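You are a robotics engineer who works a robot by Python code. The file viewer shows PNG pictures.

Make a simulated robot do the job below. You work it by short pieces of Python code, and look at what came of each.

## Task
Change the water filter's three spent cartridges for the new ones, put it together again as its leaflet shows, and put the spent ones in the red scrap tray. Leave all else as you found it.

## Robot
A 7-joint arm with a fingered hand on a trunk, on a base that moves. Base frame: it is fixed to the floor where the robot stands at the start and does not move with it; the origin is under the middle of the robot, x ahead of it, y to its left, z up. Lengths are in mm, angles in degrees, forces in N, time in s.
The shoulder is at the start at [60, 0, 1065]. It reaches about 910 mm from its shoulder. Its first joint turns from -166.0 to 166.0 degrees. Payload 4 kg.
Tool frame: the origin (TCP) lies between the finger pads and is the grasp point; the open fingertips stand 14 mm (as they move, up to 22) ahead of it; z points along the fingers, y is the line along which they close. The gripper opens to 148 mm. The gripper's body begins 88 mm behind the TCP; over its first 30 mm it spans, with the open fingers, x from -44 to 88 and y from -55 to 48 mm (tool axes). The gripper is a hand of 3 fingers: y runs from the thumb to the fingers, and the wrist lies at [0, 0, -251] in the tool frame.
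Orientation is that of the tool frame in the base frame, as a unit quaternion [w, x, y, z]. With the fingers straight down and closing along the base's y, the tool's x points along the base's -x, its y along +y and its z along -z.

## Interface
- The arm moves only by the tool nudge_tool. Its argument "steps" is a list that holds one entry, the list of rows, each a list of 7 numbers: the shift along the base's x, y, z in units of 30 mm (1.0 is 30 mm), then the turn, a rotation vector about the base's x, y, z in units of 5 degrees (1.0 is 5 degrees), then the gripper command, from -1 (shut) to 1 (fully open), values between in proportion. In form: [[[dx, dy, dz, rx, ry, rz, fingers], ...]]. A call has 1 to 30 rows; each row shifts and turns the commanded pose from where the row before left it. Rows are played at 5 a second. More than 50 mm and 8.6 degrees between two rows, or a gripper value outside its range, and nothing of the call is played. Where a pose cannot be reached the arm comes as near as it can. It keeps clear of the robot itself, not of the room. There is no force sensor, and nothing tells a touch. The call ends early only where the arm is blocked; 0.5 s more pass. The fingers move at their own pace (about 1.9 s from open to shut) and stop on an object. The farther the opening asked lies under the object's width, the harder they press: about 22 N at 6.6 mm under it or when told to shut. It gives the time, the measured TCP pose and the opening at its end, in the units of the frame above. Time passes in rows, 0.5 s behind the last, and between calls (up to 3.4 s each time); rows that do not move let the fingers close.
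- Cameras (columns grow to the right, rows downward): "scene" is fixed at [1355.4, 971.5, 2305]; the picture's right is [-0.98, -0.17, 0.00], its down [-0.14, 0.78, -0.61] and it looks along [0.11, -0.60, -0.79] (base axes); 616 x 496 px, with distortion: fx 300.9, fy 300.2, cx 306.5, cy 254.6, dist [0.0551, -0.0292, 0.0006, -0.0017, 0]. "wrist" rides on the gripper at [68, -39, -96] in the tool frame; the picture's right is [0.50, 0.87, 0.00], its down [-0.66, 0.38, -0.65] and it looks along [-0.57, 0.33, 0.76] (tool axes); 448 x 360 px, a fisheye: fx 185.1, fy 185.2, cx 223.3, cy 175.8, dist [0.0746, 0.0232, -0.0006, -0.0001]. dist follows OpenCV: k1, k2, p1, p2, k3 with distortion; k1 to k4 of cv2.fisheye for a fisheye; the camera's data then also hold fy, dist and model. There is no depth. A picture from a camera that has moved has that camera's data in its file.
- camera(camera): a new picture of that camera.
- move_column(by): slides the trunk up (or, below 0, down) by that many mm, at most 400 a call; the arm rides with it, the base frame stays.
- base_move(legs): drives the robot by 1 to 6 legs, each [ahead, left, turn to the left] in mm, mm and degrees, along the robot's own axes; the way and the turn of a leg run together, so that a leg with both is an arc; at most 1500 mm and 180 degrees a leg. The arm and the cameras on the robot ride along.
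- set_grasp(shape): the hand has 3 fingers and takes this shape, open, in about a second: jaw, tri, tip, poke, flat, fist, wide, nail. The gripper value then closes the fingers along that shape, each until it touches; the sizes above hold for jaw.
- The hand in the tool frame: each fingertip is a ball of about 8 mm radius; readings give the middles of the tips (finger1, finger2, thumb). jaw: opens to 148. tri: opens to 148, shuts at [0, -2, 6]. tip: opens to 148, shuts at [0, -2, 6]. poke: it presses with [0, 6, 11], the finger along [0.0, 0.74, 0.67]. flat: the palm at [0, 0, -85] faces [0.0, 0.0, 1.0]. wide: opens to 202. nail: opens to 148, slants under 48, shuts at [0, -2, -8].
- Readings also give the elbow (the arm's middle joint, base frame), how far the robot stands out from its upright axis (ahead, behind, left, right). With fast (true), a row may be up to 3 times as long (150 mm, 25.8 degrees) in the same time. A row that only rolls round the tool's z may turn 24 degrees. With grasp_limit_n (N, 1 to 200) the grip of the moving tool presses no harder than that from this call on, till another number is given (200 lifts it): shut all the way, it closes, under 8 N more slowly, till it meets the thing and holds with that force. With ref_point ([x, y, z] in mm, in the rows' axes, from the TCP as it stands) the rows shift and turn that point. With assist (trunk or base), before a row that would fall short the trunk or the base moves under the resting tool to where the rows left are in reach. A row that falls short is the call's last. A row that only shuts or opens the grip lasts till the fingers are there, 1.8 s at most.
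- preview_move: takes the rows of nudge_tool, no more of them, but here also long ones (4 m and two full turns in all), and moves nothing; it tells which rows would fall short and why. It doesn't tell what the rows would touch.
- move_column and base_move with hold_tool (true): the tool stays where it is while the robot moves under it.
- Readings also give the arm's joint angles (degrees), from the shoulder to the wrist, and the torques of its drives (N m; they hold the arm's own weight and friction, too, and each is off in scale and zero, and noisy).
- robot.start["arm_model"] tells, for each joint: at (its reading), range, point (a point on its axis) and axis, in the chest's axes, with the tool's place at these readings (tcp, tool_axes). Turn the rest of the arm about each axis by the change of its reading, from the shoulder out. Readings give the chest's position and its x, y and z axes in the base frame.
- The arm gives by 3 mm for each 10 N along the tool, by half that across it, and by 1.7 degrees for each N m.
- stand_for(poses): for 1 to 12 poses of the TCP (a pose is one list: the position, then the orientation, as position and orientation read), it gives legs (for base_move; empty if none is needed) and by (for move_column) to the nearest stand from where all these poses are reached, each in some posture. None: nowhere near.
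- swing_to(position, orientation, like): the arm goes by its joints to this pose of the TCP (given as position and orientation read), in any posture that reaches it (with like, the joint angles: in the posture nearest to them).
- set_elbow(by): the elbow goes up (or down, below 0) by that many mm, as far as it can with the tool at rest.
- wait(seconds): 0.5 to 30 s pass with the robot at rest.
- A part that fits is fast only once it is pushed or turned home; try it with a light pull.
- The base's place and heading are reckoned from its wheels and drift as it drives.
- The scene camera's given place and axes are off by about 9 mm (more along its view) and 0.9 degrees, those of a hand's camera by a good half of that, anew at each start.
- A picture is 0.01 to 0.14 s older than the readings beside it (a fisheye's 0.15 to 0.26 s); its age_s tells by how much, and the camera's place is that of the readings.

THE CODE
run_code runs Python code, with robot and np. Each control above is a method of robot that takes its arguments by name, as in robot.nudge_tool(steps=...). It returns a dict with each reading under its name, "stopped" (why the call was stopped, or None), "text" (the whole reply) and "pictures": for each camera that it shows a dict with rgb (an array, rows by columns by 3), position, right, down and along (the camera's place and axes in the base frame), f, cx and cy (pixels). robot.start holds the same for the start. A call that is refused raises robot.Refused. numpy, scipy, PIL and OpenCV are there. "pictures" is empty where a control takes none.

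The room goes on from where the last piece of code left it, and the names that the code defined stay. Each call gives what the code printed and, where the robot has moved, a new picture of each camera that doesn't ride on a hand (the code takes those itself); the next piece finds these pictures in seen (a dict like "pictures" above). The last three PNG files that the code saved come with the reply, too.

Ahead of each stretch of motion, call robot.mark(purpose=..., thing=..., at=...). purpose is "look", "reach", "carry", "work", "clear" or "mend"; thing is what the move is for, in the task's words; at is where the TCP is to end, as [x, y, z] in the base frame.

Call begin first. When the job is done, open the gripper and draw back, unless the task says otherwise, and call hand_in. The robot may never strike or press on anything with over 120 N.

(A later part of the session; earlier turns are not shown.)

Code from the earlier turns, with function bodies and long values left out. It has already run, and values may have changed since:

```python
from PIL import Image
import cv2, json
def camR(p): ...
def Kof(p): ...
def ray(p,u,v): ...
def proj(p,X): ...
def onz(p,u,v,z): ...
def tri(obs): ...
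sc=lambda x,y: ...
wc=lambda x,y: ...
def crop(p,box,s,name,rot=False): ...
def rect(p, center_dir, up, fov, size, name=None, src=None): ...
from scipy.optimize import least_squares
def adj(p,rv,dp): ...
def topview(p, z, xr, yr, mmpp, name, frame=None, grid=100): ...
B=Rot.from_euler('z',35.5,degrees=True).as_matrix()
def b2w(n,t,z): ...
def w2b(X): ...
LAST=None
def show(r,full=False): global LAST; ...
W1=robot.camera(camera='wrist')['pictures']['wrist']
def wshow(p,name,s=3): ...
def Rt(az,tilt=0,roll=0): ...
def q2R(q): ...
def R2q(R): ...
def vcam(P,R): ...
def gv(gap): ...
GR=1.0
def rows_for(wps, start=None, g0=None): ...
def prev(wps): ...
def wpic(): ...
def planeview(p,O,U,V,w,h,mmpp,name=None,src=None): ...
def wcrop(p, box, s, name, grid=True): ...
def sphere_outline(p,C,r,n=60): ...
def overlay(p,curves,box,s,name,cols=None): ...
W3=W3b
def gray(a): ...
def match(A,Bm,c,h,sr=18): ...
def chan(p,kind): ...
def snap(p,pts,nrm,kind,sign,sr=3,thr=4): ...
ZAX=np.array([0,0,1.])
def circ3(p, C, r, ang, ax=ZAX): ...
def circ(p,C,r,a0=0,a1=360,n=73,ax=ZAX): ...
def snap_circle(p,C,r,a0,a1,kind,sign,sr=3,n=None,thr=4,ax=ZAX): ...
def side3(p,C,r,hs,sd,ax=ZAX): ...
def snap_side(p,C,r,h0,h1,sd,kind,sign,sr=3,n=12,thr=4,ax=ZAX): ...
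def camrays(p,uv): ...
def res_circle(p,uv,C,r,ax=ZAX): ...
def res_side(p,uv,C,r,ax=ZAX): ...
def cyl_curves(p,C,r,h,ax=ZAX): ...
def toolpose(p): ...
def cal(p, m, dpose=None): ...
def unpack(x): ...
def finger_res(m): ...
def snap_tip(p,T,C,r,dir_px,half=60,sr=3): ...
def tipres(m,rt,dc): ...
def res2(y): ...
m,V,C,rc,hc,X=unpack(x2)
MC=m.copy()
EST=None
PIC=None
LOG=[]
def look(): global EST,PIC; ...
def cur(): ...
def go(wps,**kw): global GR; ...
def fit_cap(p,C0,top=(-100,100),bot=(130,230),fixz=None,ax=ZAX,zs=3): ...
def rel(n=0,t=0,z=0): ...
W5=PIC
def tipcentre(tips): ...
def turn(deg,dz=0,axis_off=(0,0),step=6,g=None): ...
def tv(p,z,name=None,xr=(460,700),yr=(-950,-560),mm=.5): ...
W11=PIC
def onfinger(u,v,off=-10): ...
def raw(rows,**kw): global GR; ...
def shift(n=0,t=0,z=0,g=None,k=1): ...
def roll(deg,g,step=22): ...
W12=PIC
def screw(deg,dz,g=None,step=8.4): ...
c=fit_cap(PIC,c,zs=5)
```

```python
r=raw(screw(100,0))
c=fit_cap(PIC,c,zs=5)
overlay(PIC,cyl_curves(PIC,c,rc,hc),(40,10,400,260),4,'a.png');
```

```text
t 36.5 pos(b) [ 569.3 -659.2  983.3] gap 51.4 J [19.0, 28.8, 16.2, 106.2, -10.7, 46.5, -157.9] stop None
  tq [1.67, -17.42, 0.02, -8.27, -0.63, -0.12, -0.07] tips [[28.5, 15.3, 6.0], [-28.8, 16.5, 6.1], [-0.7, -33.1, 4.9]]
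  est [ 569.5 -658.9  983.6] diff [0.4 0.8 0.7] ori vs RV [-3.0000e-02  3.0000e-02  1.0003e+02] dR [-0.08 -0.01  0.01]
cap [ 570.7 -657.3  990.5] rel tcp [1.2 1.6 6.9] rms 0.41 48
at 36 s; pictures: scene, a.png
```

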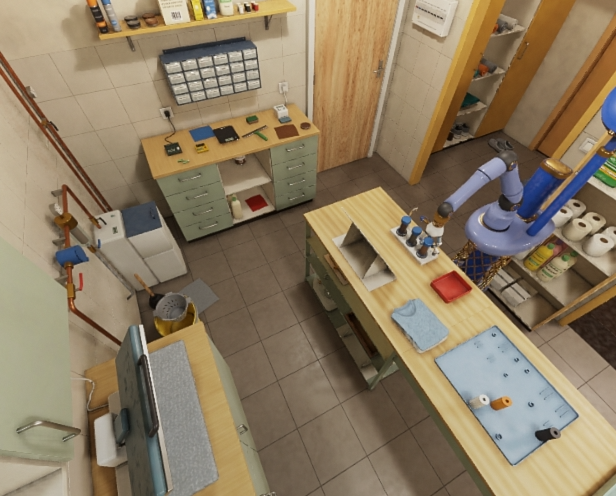

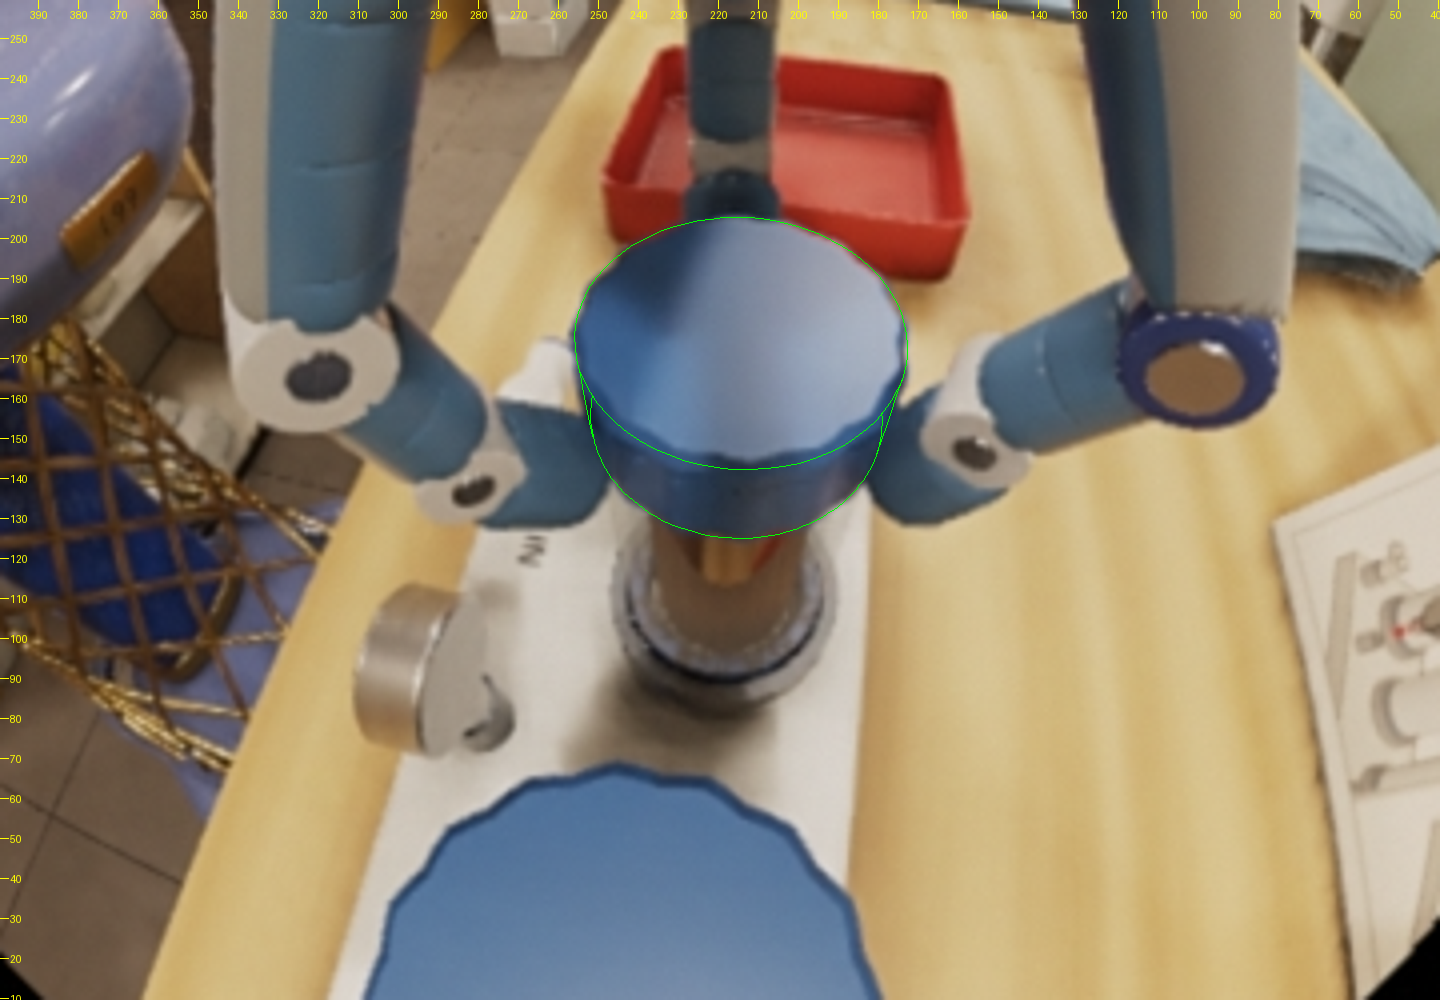

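```python
print(robot.preview_move(steps=[roll(-360,0,22)])['text'])
r=raw(shift(0,0,-3,GR)+shift(0,0,0,gv(68))+roll(-360,gv(68)))
c=fit_cap(PIC,c,zs=5)
overlay(PIC,cyl_curves(PIC,c,rc,hc),(40,10,400,260),4,'a.png');
```

```text
every row is in reach
fingertips at the last pose, as now bent (base frame): [[838.0, -237.0, 981.0], [823.0, -182.0, 981.0], [878.0, -197.0, 982.0]]
t 41.5 pos(b) [ 568.8 -657.8  984.8] gap 67.9 J [-40.3, 46.6, -65.0, 106.5, 49.2, 60.3, 155.0] stop None
  tq [-0.5, -12.68, -5.39, -3.66, -0.1, -0.14, -0.06] tips [[36.1, 21.7, 6.7], [-37.1, 20.3, 5.9], [-0.1, -41.7, 6.4]]
  est [ 568.5 -658.   984.9] diff [-0.6 -0.3  0.1] ori vs RV [-0.33 -0.14 99.37] dR [-0.1  -0.09  0.15]
cap [ 570.9 -656.2  990.4] rel tcp [2.4 1.8 5.5] rms 0.39 50
at 41 s; pictures: scene, a.png
```

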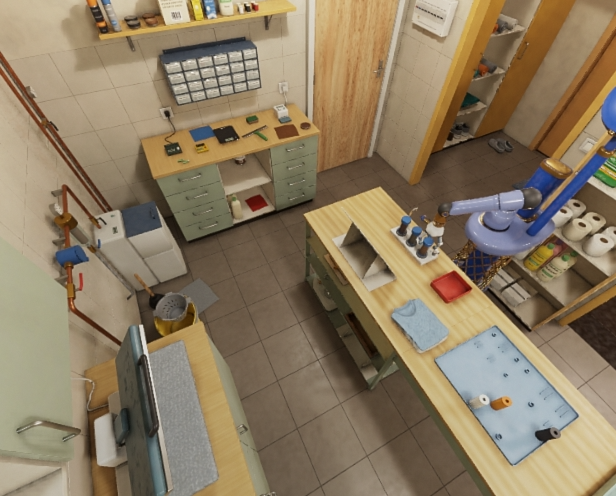

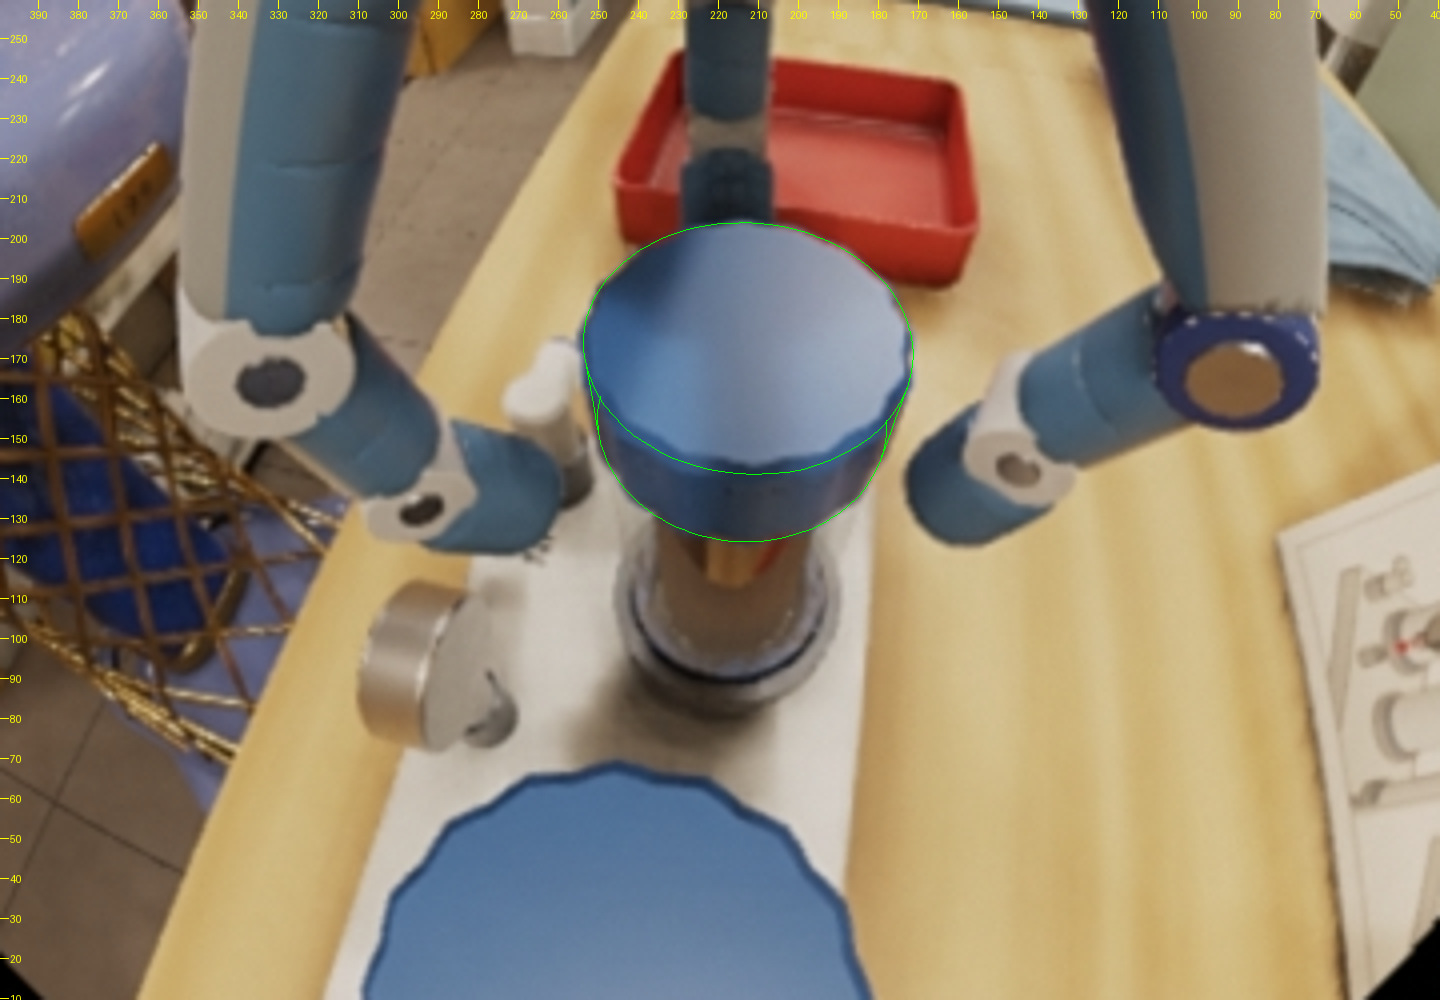

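```python
r=raw(shift(1.6,1.2,-1.2)+shift(0,0,0,gv(40)))
z0=EST[0][2];zc=0;tot=380
for k in range(4):
    dz=3.3 if k==0 else .65
    r=raw(screw(8,dz)+roll(82,GR,14));zc+=dz;tot+=90
    c=fit_cap(PIC,c,zs=5);print('total',tot,'cmd rise',zc,'rise',EST[0][2]-z0)
    if zc-(EST[0][2]-z0)<1.0 and r['joint torques'][3]>-6: break
overlay(PIC,cyl_curves(PIC,c,rc,hc),(40,10,400,260),4,'a.png');
```

```text
t 42.8 pos(b) [ 570.5 -659.2  983. ] gap 51.6 J [-40.0, 46.9, -64.5, 106.3, 49.4, 60.2, 154.9] stop None
  tq [-0.3, -13.0, -5.44, -4.88, 0.21, 0.06, -0.07] tips [[28.2, 17.0, 5.4], [-27.8, 17.5, 5.0], [0.1, -33.2, 5.1]]
  est [ 570.6 -658.9  982.6] diff [ 0.2  0.6 -0.8] ori vs RV [-0.37 -0.11 99.67] dR [ 0.02 -0.05 -0.07]
t 44.7 pos(b) [ 570.4 -658.4  983.5] gap 51.7 J [-28.6, 36.2, -45.6, 105.9, 32.5, 51.8, 77.0] stop None
  tq [-0.89, -15.91, -3.78, -6.5, 0.34, 0.22, -0.08] tips [[28.2, 17.0, 5.4], [-27.8, 17.5, 5.0], [0.1, -33.2, 5.1]]
  est [ 571.  -658.3  983.7] diff [1.2 0.2 0.3] ori vs RV [-7.0000e-02 -1.0000e-02 -1.6991e+02] dR [ 0.18 -0.02 -0.08]
cap [ 569.4 -657.8  991.6] rel tcp [-1.6  0.5  7.9] rms 0.48 49
total 470 cmd rise 3.3 rise 1.0887990577164146
t 46.4 pos(b) [ 571.4 -658.7  983.9] gap 52.1 J [-13.6, 30.3, -25.0, 105.7, 16.6, 47.8, 0.0] stop None
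  tq [-0.75, -17.62, -1.59, -7.55, 0.27, 0.47, -0.04] tips [[28.1, 15.8, 4.8], [-27.4, 15.9, 5.3], [0.1, -33.2, 5.1]]
  est [ 571.  -658.9  984.6] diff [-0.7 -0.3  1.4] ori vs RV [ -0.17   0.13 -80.27] dR [ 0.05 -0.06  0.05]
cap [ 570.5 -660.7  991.6] rel tcp [-0.5 -1.8  7. ] rms 0.39 49
total 560 cmd rise 3.9499999999999997 rise 2.0186402680143374
t 48.1 pos(b) [ 571.8 -658.   985.4] gap 52.3 J [2.2, 28.1, -4.8, 105.7, 2.9, 46.4, -78.8] stop None
  tq [1.34, -18.22, -1.95, -8.57, -0.62, -0.34, -0.11] tips [[29.3, 15.9, 5.8], [-27.4, 15.9, 5.3], [0.1, -33.2, 5.1]]
  est [ 571.5 -657.7  985.5] diff [-0.6  0.6  0.2] ori vs RV [-0.1   0.06  9.88] dR [-0.01 -0.   -0.05]
cap [ 572.9 -658.5  992.1] rel tcp [ 1.4 -0.9  6.6] rms 0.39 49
total 650 cmd rise 4.6 rise 2.9260192102415203
t 49.9 pos(b) [ 569.8 -658.9  985.5] gap 52.3 J [18.0, 28.8, 15.1, 105.8, -10.2, 46.6, -158.1] stop None
  tq [0.27, -16.59, 1.08, -8.3, -0.18, -0.64, -0.03] tips [[27.5, 15.9, 4.8], [-27.4, 15.9, 5.3], [0.1, -33.2, 5.1]]
  est [ 570.6 -658.6  985.4] diff [ 1.5  0.4 -0.2] ori vs RV [-0.14  0.17 99.78] dR [-0.1  -0.14  0.01]
cap [ 571.6 -657.4  992.7] rel tcp [1.  1.2 7.4] rms 0.42 47
total 740 cmd rise 5.25 rise 2.7994519700448564
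at 50 s; pictures: scene, a.png
```

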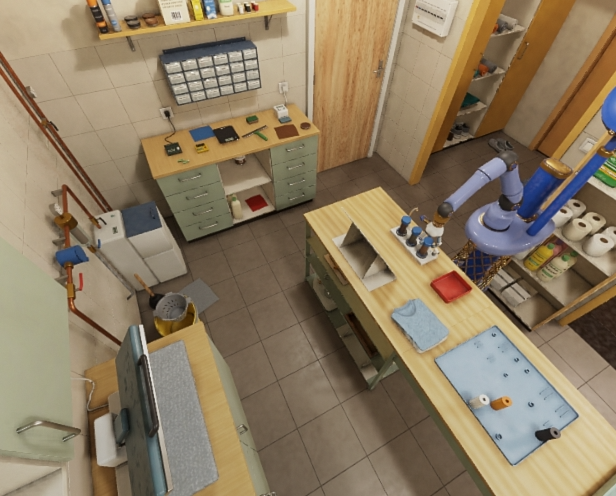

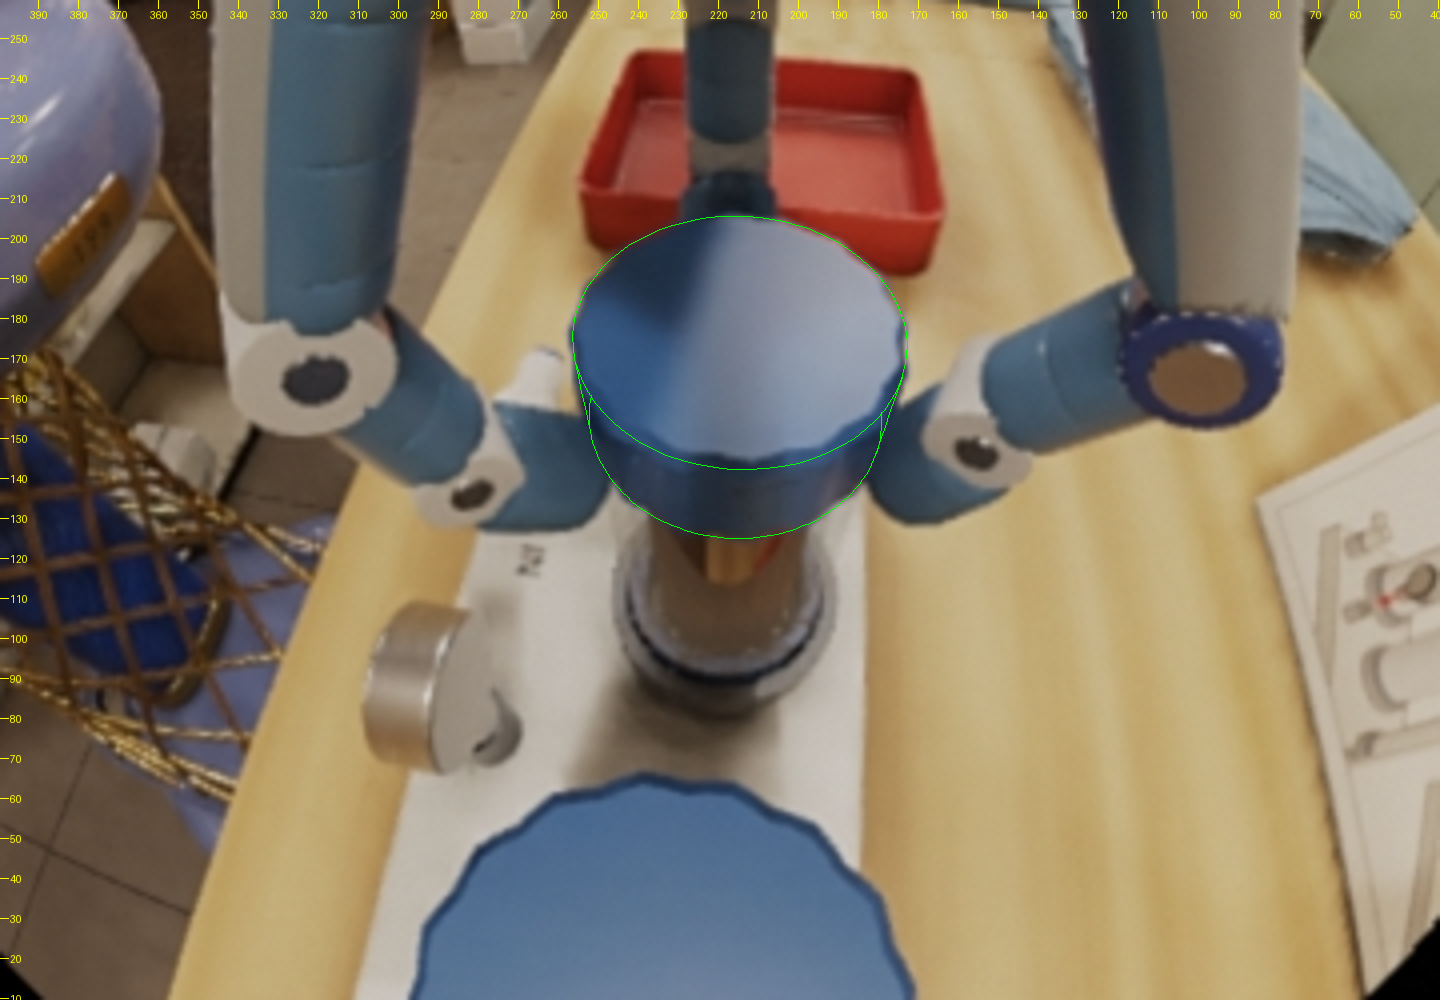

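```python
look();Wn=PIC
Image.fromarray(np.hstack([np.array(wcrop(w,(180,70,260,135),10,None)) for w in (W11,Wn)])).save('a.png')
Image.fromarray(np.hstack([np.array(wcrop(w,(100,55,180,125),10,None)) for w in (W3,W5)])).save('b.png')
```

```text
est [ 570.6 -658.6  985.4] diff [ 1.5  0.4 -0.2] ori vs RV [-0.14  0.17 99.78] dR [-0.1  -0.14  0.01]
at 50 s; pictures: a.png, b.png
```

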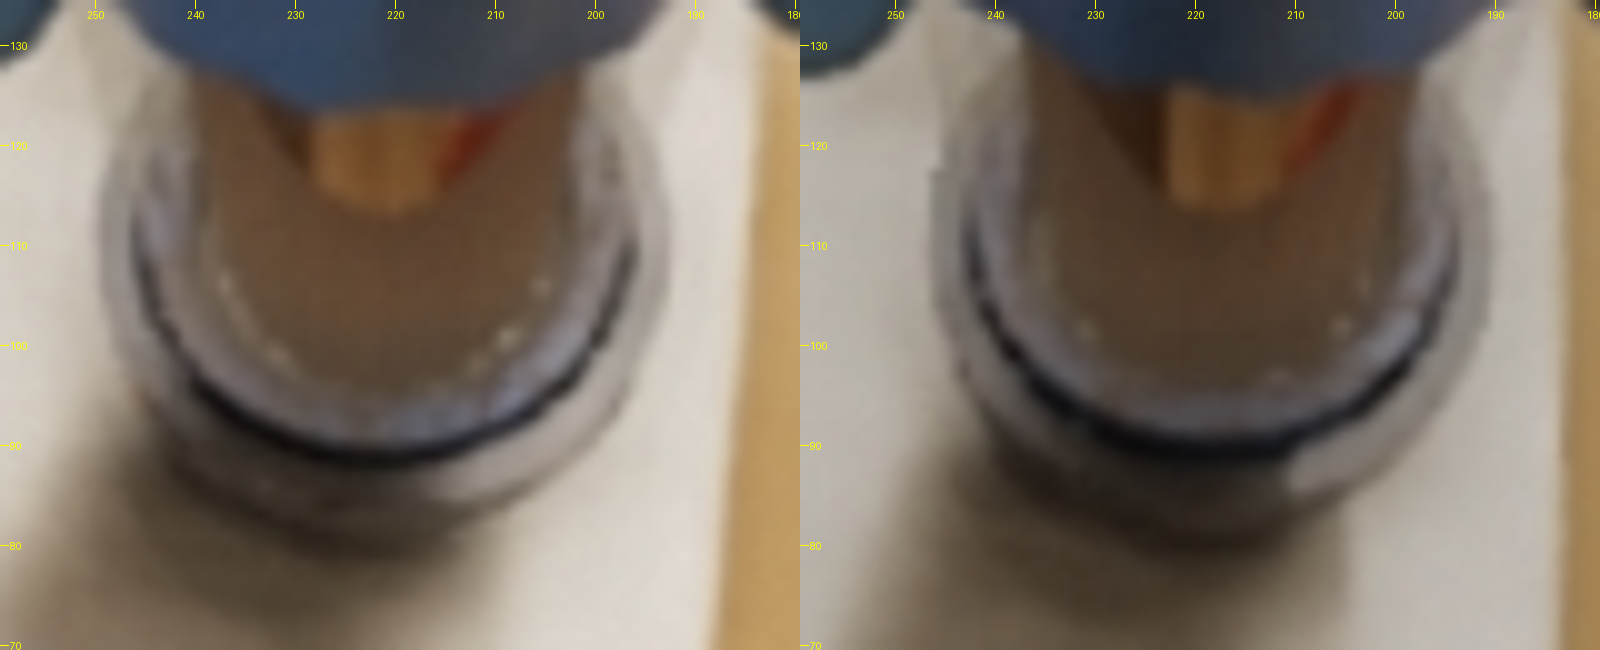

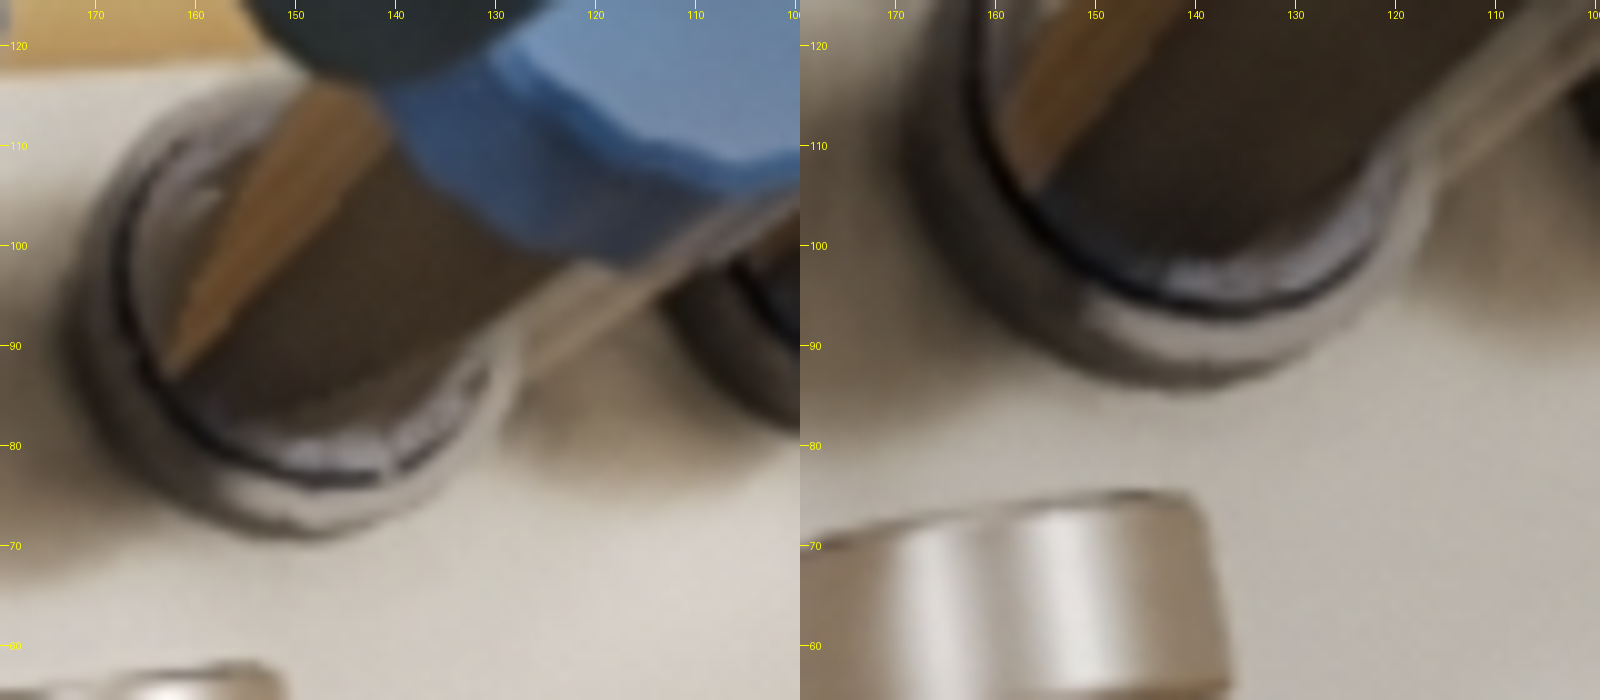

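```python
r=raw(shift(0,0,-2.8,GR)+shift(0,0,0,gv(68))+roll(-360,gv(68))+shift(0,0,0,gv(68)))
c=fit_cap(PIC,c,zs=5);d=w2b(c-EST[0])
r=raw(shift(d[0]*.6,d[1]*.6,(d[2]-7)*.7)+shift(0,0,0,gv(40)))
z0=EST[0][2];zc=0
for k in range(4):
    dz=3.3 if k==0 else .65
    r=raw(screw(8,dz)+roll(82,GR,14));zc+=dz;tot+=90
    c=fit_cap(PIC,c,zs=5);print('total',tot,'cmd rise',zc,'rise',EST[0][2]-z0)
    if zc-(EST[0][2]-z0)<1.0 and r['joint torques'][3]>-6.3: break
overlay(PIC,cyl_curves(PIC,c,rc,hc),(40,10,400,260),4,'a.png');
```

```text
t 55.1 pos(b) [ 571.1 -658.4  985.9] gap 68.0 J [-40.4, 47.2, -65.3, 105.8, 49.4, 61.0, 154.9] stop None
  tq [0.22, -12.78, -5.09, -4.12, -0.09, -0.06, -0.05] tips [[36.1, 21.5, 5.9], [-36.2, 20.7, 6.5], [0.6, -40.7, 5.4]]
  est [ 571.4 -658.8  986. ] diff [ 0.6 -0.7  0.3] ori vs RV [-4.000e-01  9.000e-02  9.969e+01] dR [ 0.01 -0.02  0.16]
cap [ 571.9 -657.9  992.6] rel tcp [0.4 0.9 6.6] rms 0.43 50
t 56.4 pos(b) [ 573.6 -657.7  986.3] gap 51.6 J [-40.4, 47.3, -65.2, 105.8, 49.5, 60.9, 155.1] stop None
  tq [-0.68, -12.94, -5.71, -4.61, 0.15, 0.07, -0.04] tips [[29.0, 17.2, 5.4], [-26.2, 15.6, 5.0], [0.3, -33.5, 5.6]]
  est [ 573.6 -657.6  985.4] diff [-0.   0.1 -1.7] ori vs RV [-0.43  0.1  99.59] dR [-0.04 -0.04 -0.05]
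t 58.2 pos(b) [ 571.3 -656.8  985.8] gap 51.3 J [-28.9, 36.1, -46.1, 105.8, 32.7, 52.2, 77.1] stop None
  tq [-1.75, -15.67, -3.86, -8.07, 0.74, -0.17, -0.1] tips [[29.2, 18.2, 6.1], [-27.3, 16.4, 4.9], [-0.5, -31.1, 4.9]]
  est [ 571.3 -657.4  985.7] diff [ 0.1 -1.1 -0.2] ori vs RV [ 1.8000e-01  3.0000e-02 -1.7014e+02] dR [-0.03  0.07  0.14]
cap [ 570.7 -657.9  993.1] rel tcp [-0.6 -0.5  7.4] rms 0.41 47
total 830 cmd rise 3.3 rise 0.23982044816284542
t 60.0 pos(b) [ 571.5 -658.4  987.1] gap 51.3 J [-14.2, 30.5, -25.9, 105.3, 17.2, 48.4, -0.6] stop None
  tq [-1.95, -17.05, -0.19, -7.48, 0.83, 0.32, -0.05] tips [[27.9, 17.8, 5.3], [-27.9, 16.8, 6.6], [-0.4, -33.2, 5.3]]
  est [ 572.  -659.5  987.6] diff [ 1.1 -2.1  1. ] ori vs RV [ -0.24   0.33 -80.05] dR [0.04 0.02 0.02]
cap [ 572.1 -660.8  994.2] rel tcp [ 0.1 -1.3  6.7] rms 0.43 50
total 920 cmd rise 3.9499999999999997 rise 2.1277444423151337
t 61.7 pos(b) [ 572.5 -657.9  988. ] gap 51.7 J [1.0, 27.9, -6.1, 105.6, 3.5, 46.4, -79.4] stop None
  tq [-1.04, -16.73, 0.23, -6.28, 0.13, 0.78, -0.09] tips [[28.2, 15.3, 4.6], [-27.9, 16.3, 5.5], [-0.4, -33.2, 5.3]]
  est [ 572.3 -657.9  987.8] diff [-0.4 -0.  -0.5] ori vs RV [-0.27 -0.16 10.12] dR [ 0.02  0.13 -0.02]
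cap [ 573.2 -658.7  994.2] rel tcp [ 0.9 -0.7  6.5] rms 0.4 49
total 1010 cmd rise 4.6 rise 2.3043408153669134
t 63.5 pos(b) [ 571.6 -657.7  990.5] gap 51.9 J [18.3, 28.3, 15.7, 105.7, -10.6, 47.3, -157.7] stop None
  tq [-0.28, -13.93, 0.8, -4.97, 0.05, -0.09, 0.0] tips [[28.2, 15.3, 4.6], [-27.9, 16.3, 5.5], [-0.2, -34.1, 4.9]]
  est [ 572.  -657.6  990.2] diff [ 0.7  0.2 -0.5] ori vs RV [ -0.38   0.36 100.07] dR [ 0.03 -0.04  0.09]
cap [ 572.9 -657.3  997.8] rel tcp [0.9 0.3 7.5] rms 0.42 47
total 1100 cmd rise 5.25 rise 4.79460683180514
at 64 s; pictures: scene, a.png
```

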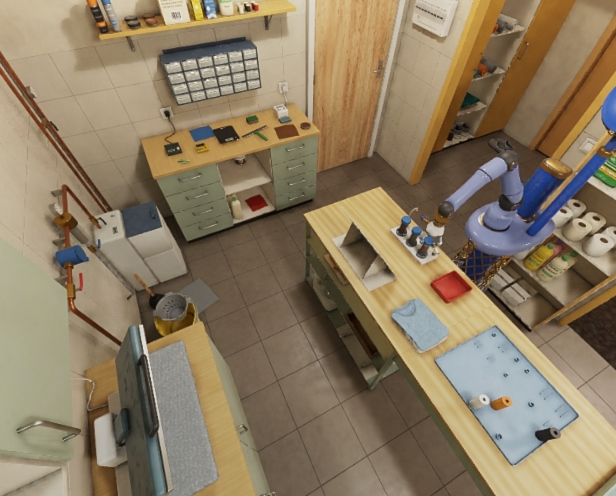

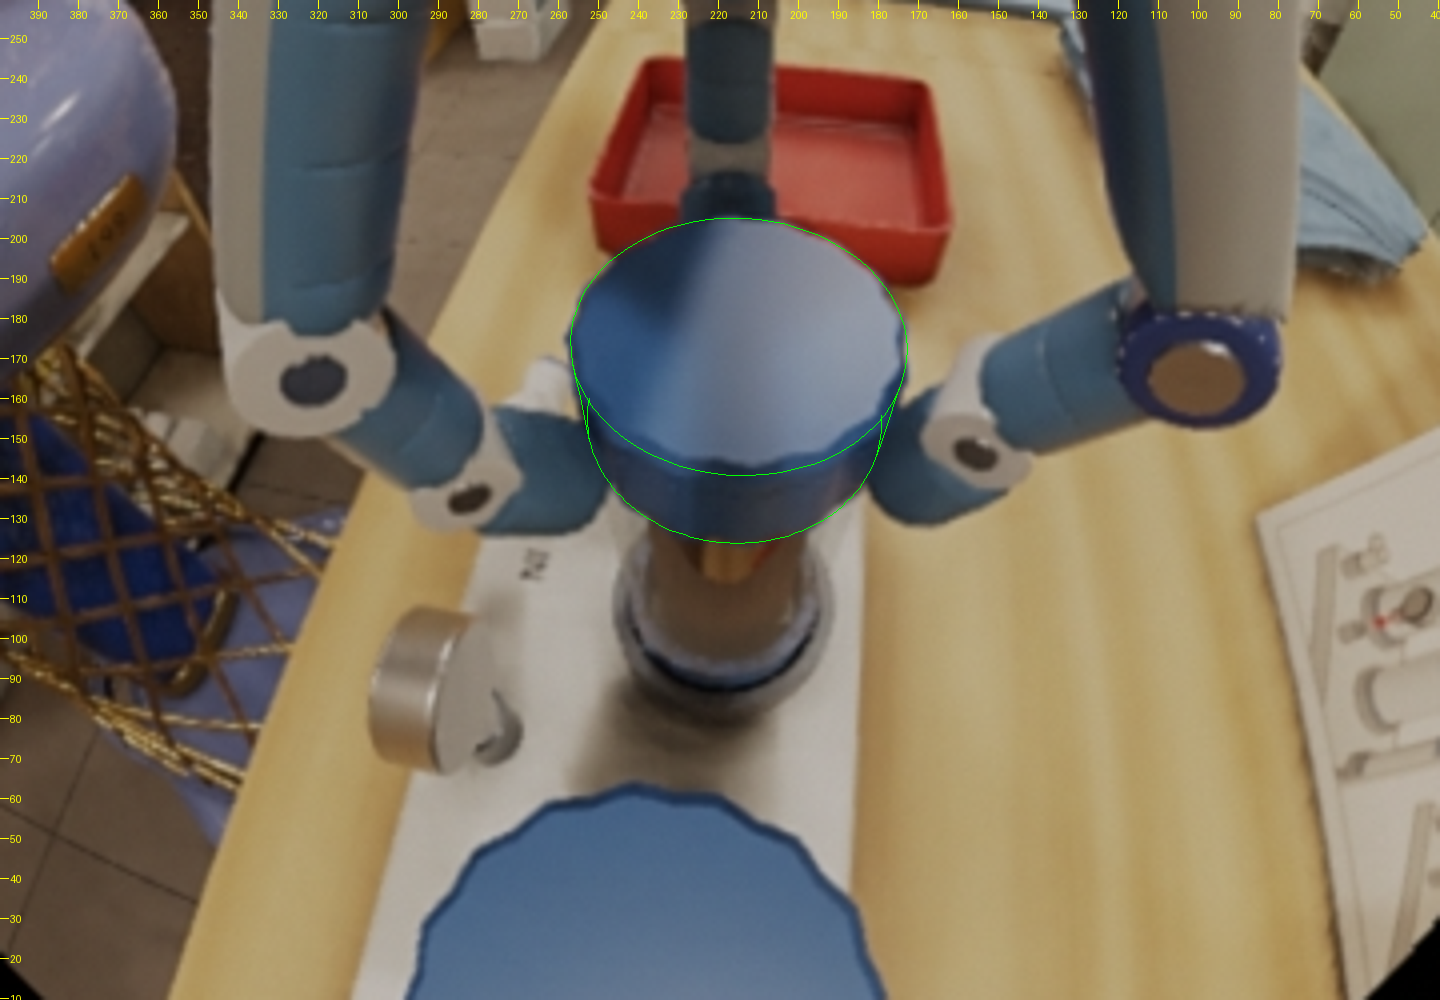

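```python
H1free=EST[0].copy()
robot.mark(purpose='carry',thing='left housing',at=list(b2w(705,-640,965)))
r=raw(shift(0,0,20,None,4))
if r['joint torques'][3]>-7.5:
    r=raw(shift(0,0,110,None,8))
wshow(PIC,'a.png')
```

```text
t 64.8 pos(b) [ 570.1 -657.6 1011. ] gap 51.9 J [18.7, 26.3, 16.3, 104.6, -9.8, 50.3, -158.1] stop None
  tq [-0.3, -13.61, 1.06, -5.19, 0.04, 0.08, 0.01] tips [[28.2, 15.3, 4.6], [-27.9, 16.3, 5.5], [-0.2, -34.1, 4.9]]
  est [ 571.  -657.6 1010.4] diff [ 1.7  0.1 -1.2] ori vs RV [-0.48  0.25 99.79] dR [-0.08  0.13 -0.15]
t 67.4 pos(b) [ 573.  -657.5 1119.6] gap 52.2 J [20.4, 18.7, 18.2, 94.9, -6.7, 67.3, -160.8] stop None
  tq [-0.22, -11.81, 0.64, -6.05, -0.06, -0.06, -0.03] tips [[28.2, 15.3, 4.6], [-28.0, 15.8, 5.1], [-0.2, -34.1, 4.9]]
  est [ 572.6 -657.4 1119.8] diff [-0.8  0.1  0.4] ori vs RV [-0.42  0.22 99.81] dR [ 0.04  0.17 -0.12]
at 67 s; pictures: scene, a.png
```

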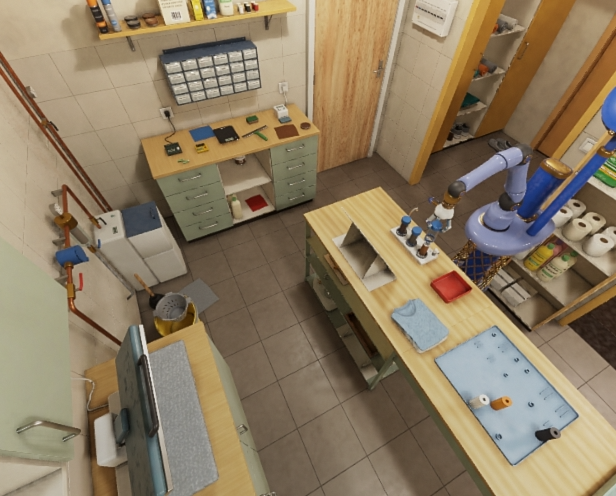

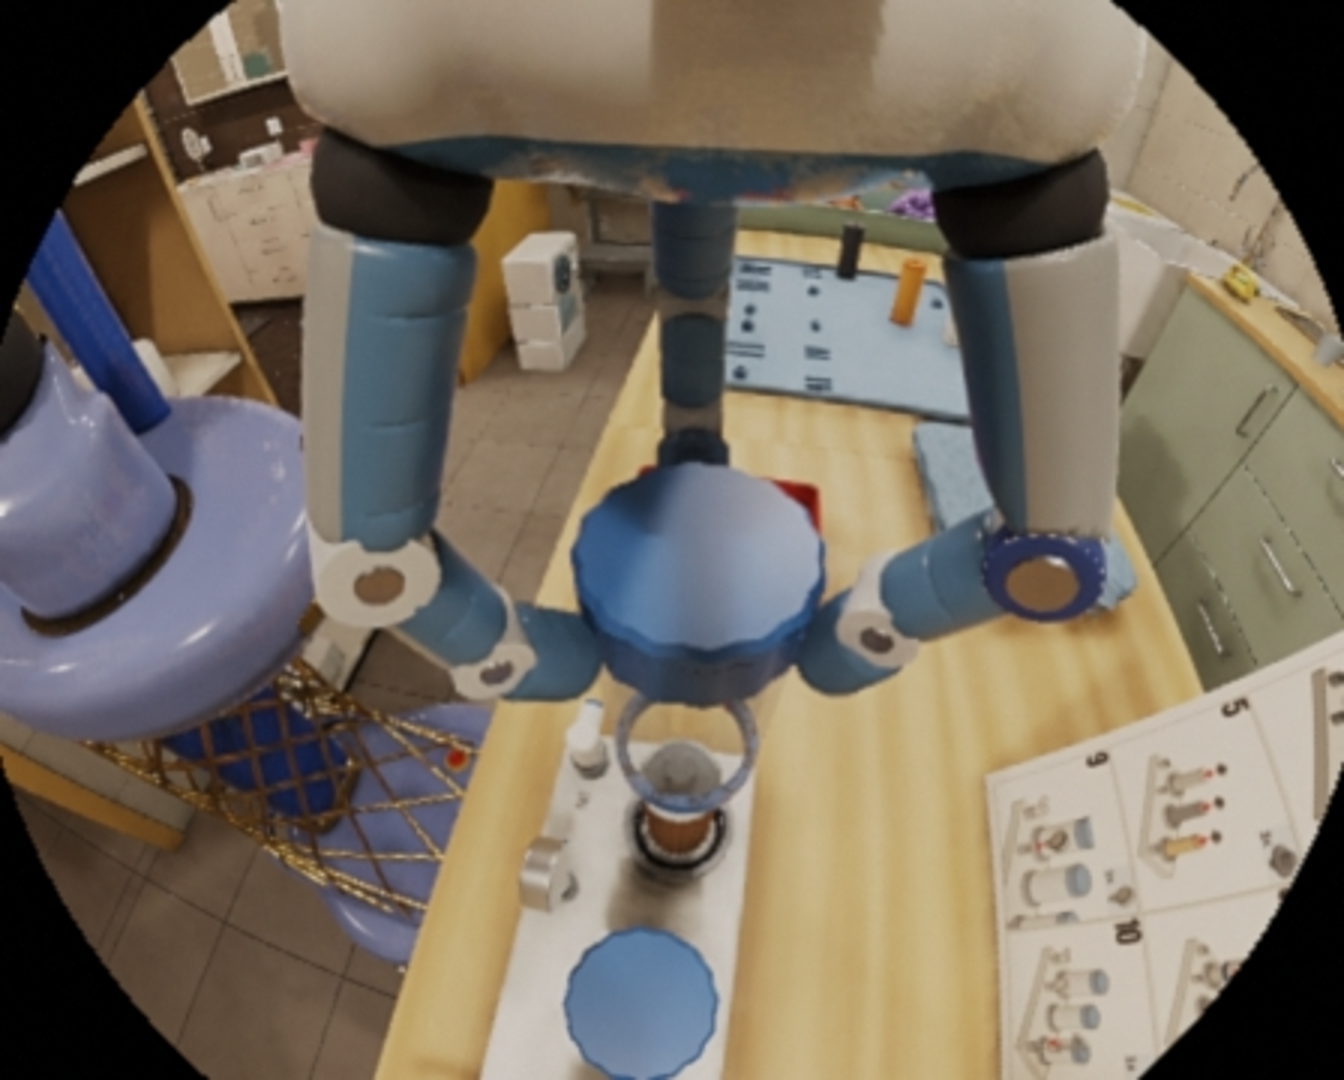

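```python
look();Wl=PIC
c=fit_cap(Wl,Wl['tcp']+b2w(1,0,7),zs=5)
cur_=[circ(Wl,c-ZAX*h,r_) for h,r_ in[(127,26),(127,22)]]+[circ(Wl,b2w(572,-658,z),r_) for z,r_ in[(962,18),(868,32)]]
overlay(Wl,cur_,(175,55,265,140),12,'a.png',['lime','lime','red','yellow'])
wcrop(Wl,(175,55,265,140),12,'b.png')
crop(seen['scene'],(400,195,470,275),12,'c.png')
```

```text
est [ 572.6 -657.4 1119.8] diff [-0.8  0.1  0.4] ori vs RV [-0.42  0.22 99.81] dR [ 0.04  0.17 -0.12]
cap [ 574.  -656.8 1127. ] rel tcp [1.3 0.6 7.2] rms 0.44 48
at 67 s; pictures: a.png, b.png, c.png
```

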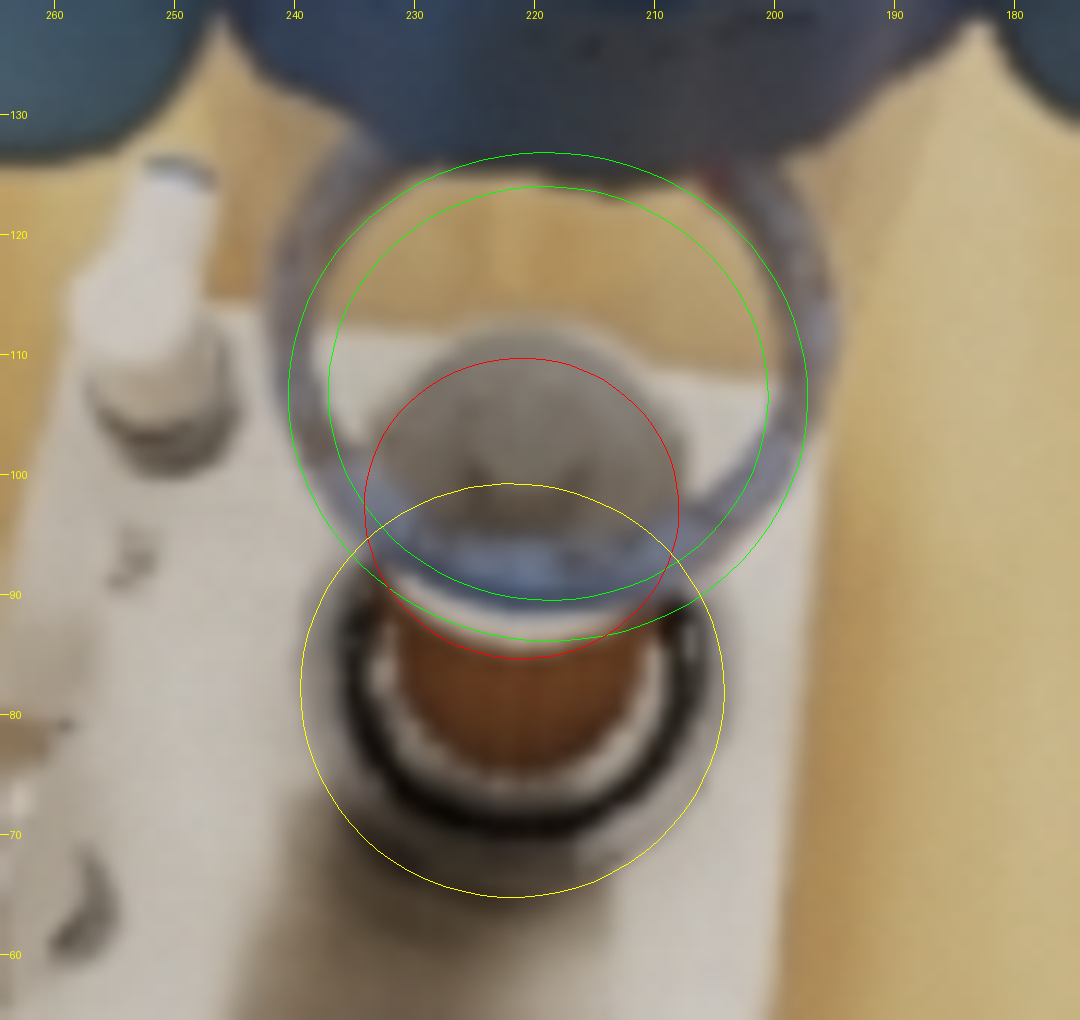

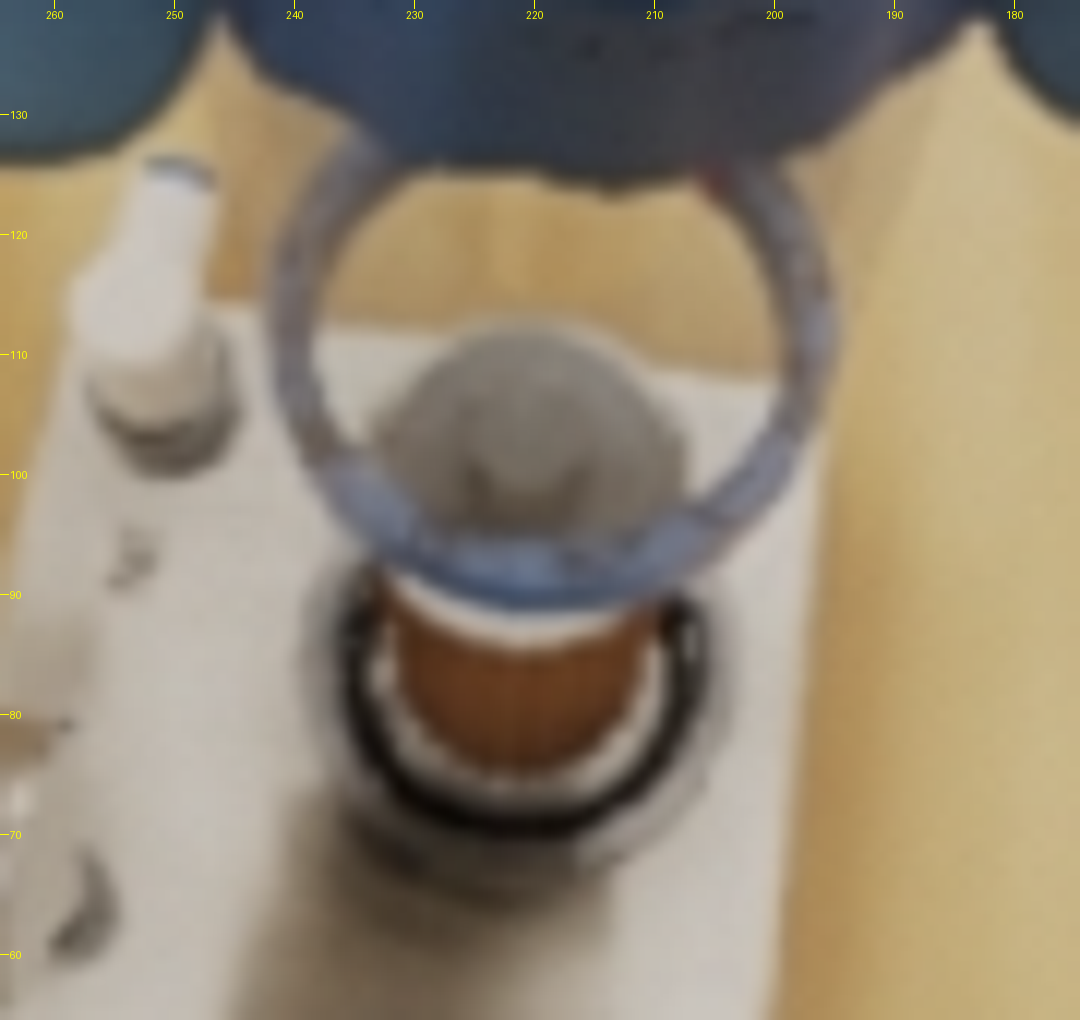

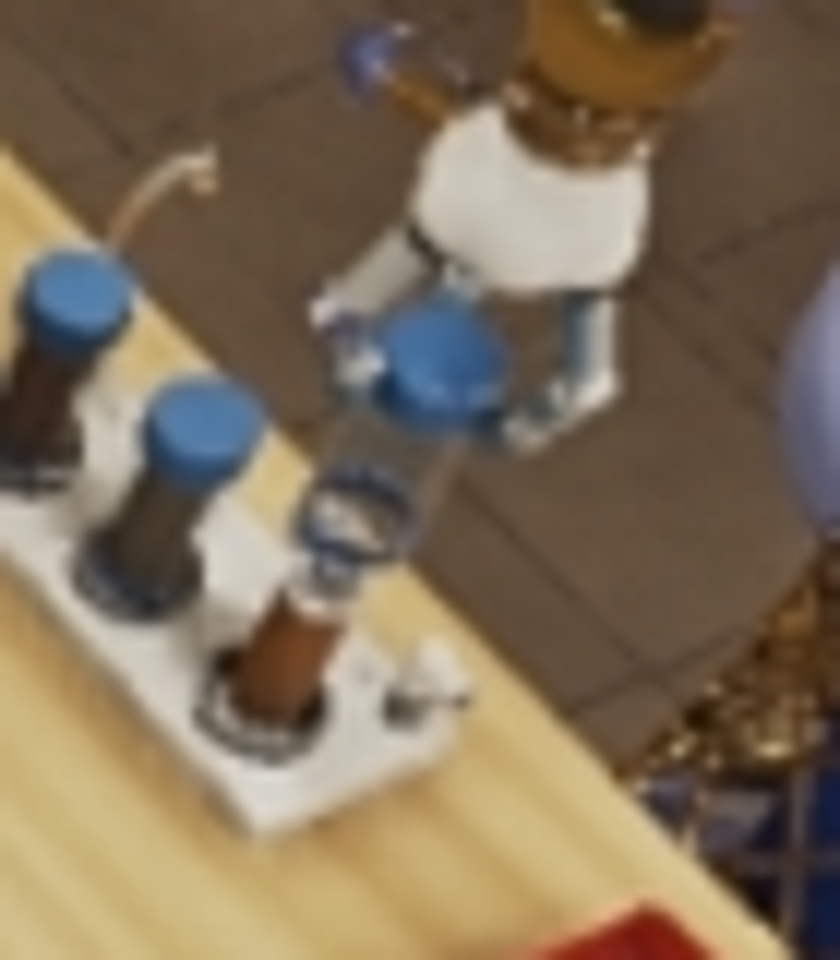

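```python
ho,hb,ro,ri=108,116,26.3,22
for it in range(3):
    e1=np.r_[snap_circle(Wl,c-ZAX*ho,ro,50,100,'rgb',0,2.5),snap_circle(Wl,c-ZAX*ho,ro,-100,-50,'rgb',0,2.5)]
    e2=snap_circle(Wl,c-ZAX*hb,ro,160,200,'rgb',0,1.5)
    e3=np.r_[snap_circle(Wl,c-ZAX*hb,ri,35,85,'rgb',0,2),snap_circle(Wl,c-ZAX*hb,ri,-85,-35,'rgb',0,2)]
    e4=snap_circle(Wl,c-ZAX*ho,ri,120,240,'rgb',0,1.5)
    def f(y):
        ho,hb,ro,ri,dn=y;cc=c+b2w(dn,0,0)
        return np.r_[res_circle(Wl,e1,cc-ZAX*ho,ro),res_circle(Wl,e2,cc-ZAX*hb,ro),res_circle(Wl,e3,cc-ZAX*hb,ri),res_circle(Wl,e4,cc-ZAX*ho,ri)]
    o=least_squares(f,[ho,hb,ro,ri,0],loss='soft_l1',f_scale=.4);ho,hb,ro,ri,dn=o.x;print(o.x.round(1),np.std(o.fun).round(2))
overlay(Wl,[circ(Wl,c+b2w(dn,0,-h),r_) for h in(ho,hb) for r_ in(ro,ri)],(175,55,265,140),12,'a.png',['lime','lime','red','red']);
# bench height from leaflet foot
print(w2b(tri([(cal(W3,MC),250.5,186),(Wl,448-986/3-.5,360-775/3-.5),(cal(W1,MC),216.8,216.8)])[0]))
```

```text
[106.8 116.6  26.3  22.3  -0.2] 0.5
[106.1 116.8  26.3  22.4  -0.2] 0.45
[106.1 116.8  26.3  22.4  -0.2] 0.46
[ 784.77135132 -593.42812214  847.7       ]
at 67 s; pictures: a.png
```

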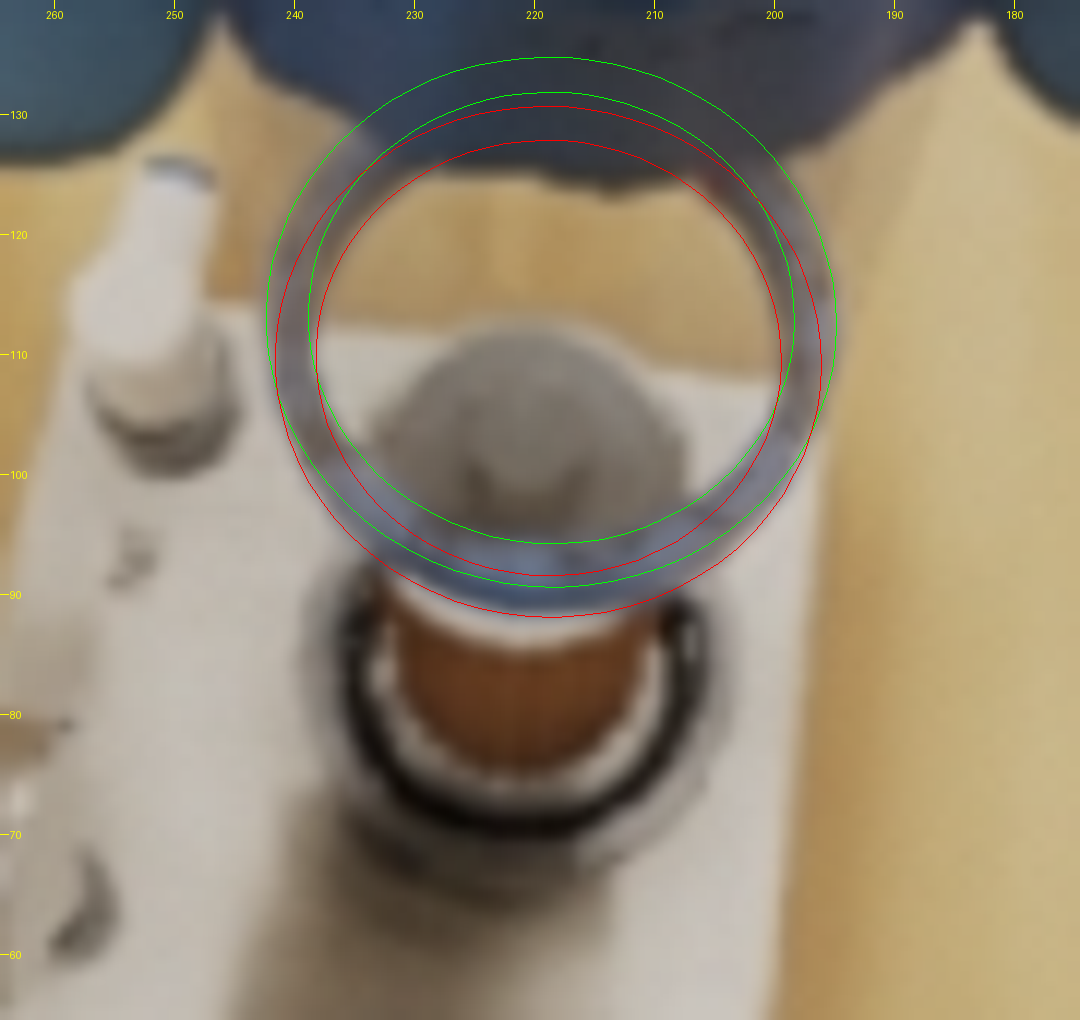

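```python
def ortho(p,z,nr,tr,mm=1.):
    N,T=np.meshgrid(np.arange(*nr,mm),np.arange(*tr,mm),indexing='ij')
    P=np.stack([N,T,np.full_like(N,z,dtype=float)],-1).reshape(-1,3)@B.T
    uv=proj(p,P).reshape(*N.shape,2).astype(np.float32)
    return cv2.remap(p['rgb'],uv[...,0],uv[...,1],cv2.INTER_CUBIC).astype(np.float32)
def hp(a):
    g=np.log(a[...,2]+10)-np.log(a[...,0]+10);return cv2.GaussianBlur(g,(0,0),2)-cv2.GaussianBlur(g,(0,0),10)
def sweep(a,b,nr,tr,zs):
    s=[]
    for z in zs:
        x,y=hp(ortho(a,z,nr,tr)).ravel(),hp(ortho(b,z,nr,tr)).ravel();s.append(np.corrcoef(x,y)[0,1])
    return zs[int(np.argmax(s))],round(max(s),2)
zs=np.arange(825,865,1.)
w3=cal(W3,MC);w1=cal(W1,MC)
for nm,a,b in[('w3-w12',w3,W12),('w3-wl',w3,Wl),('w12-wl',W12,Wl),('w11-w12',W11,W12),('w11-wl',W11,Wl),('w3-w11',w3,W11)]:
    print(nm,sweep(a,b,(690,770),(-700,-610),zs))
print([ (i,w2b(p['tcp']).round().tolist()) for i,p in enumerate(LOG)][:3])
Image.fromarray(np.hstack([np.array(topview(w,842,(420,830),(-800,-470),.7,None,B,50)) for w in (w3,W12,Wl)])).save('a.png')
```

```text
w3-w12 (np.float64(825.0), np.float64(-0.04))
w3-wl (np.float64(825.0), np.float64(0.3))
w12-wl (np.float64(836.0), np.float64(0.38))
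w11-w12 (np.float64(835.0), np.float64(0.37))
w11-wl (np.float64(828.0), np.float64(0.99))
w3-w11 (np.float64(864.0), np.float64(0.9))
[(0, [580.0, -657.0, 1034.0]), (1, [576.0, -663.0, 981.0]), (2, [576.0, -663.0, 981.0])]
at 67 s; pictures: a.png
```

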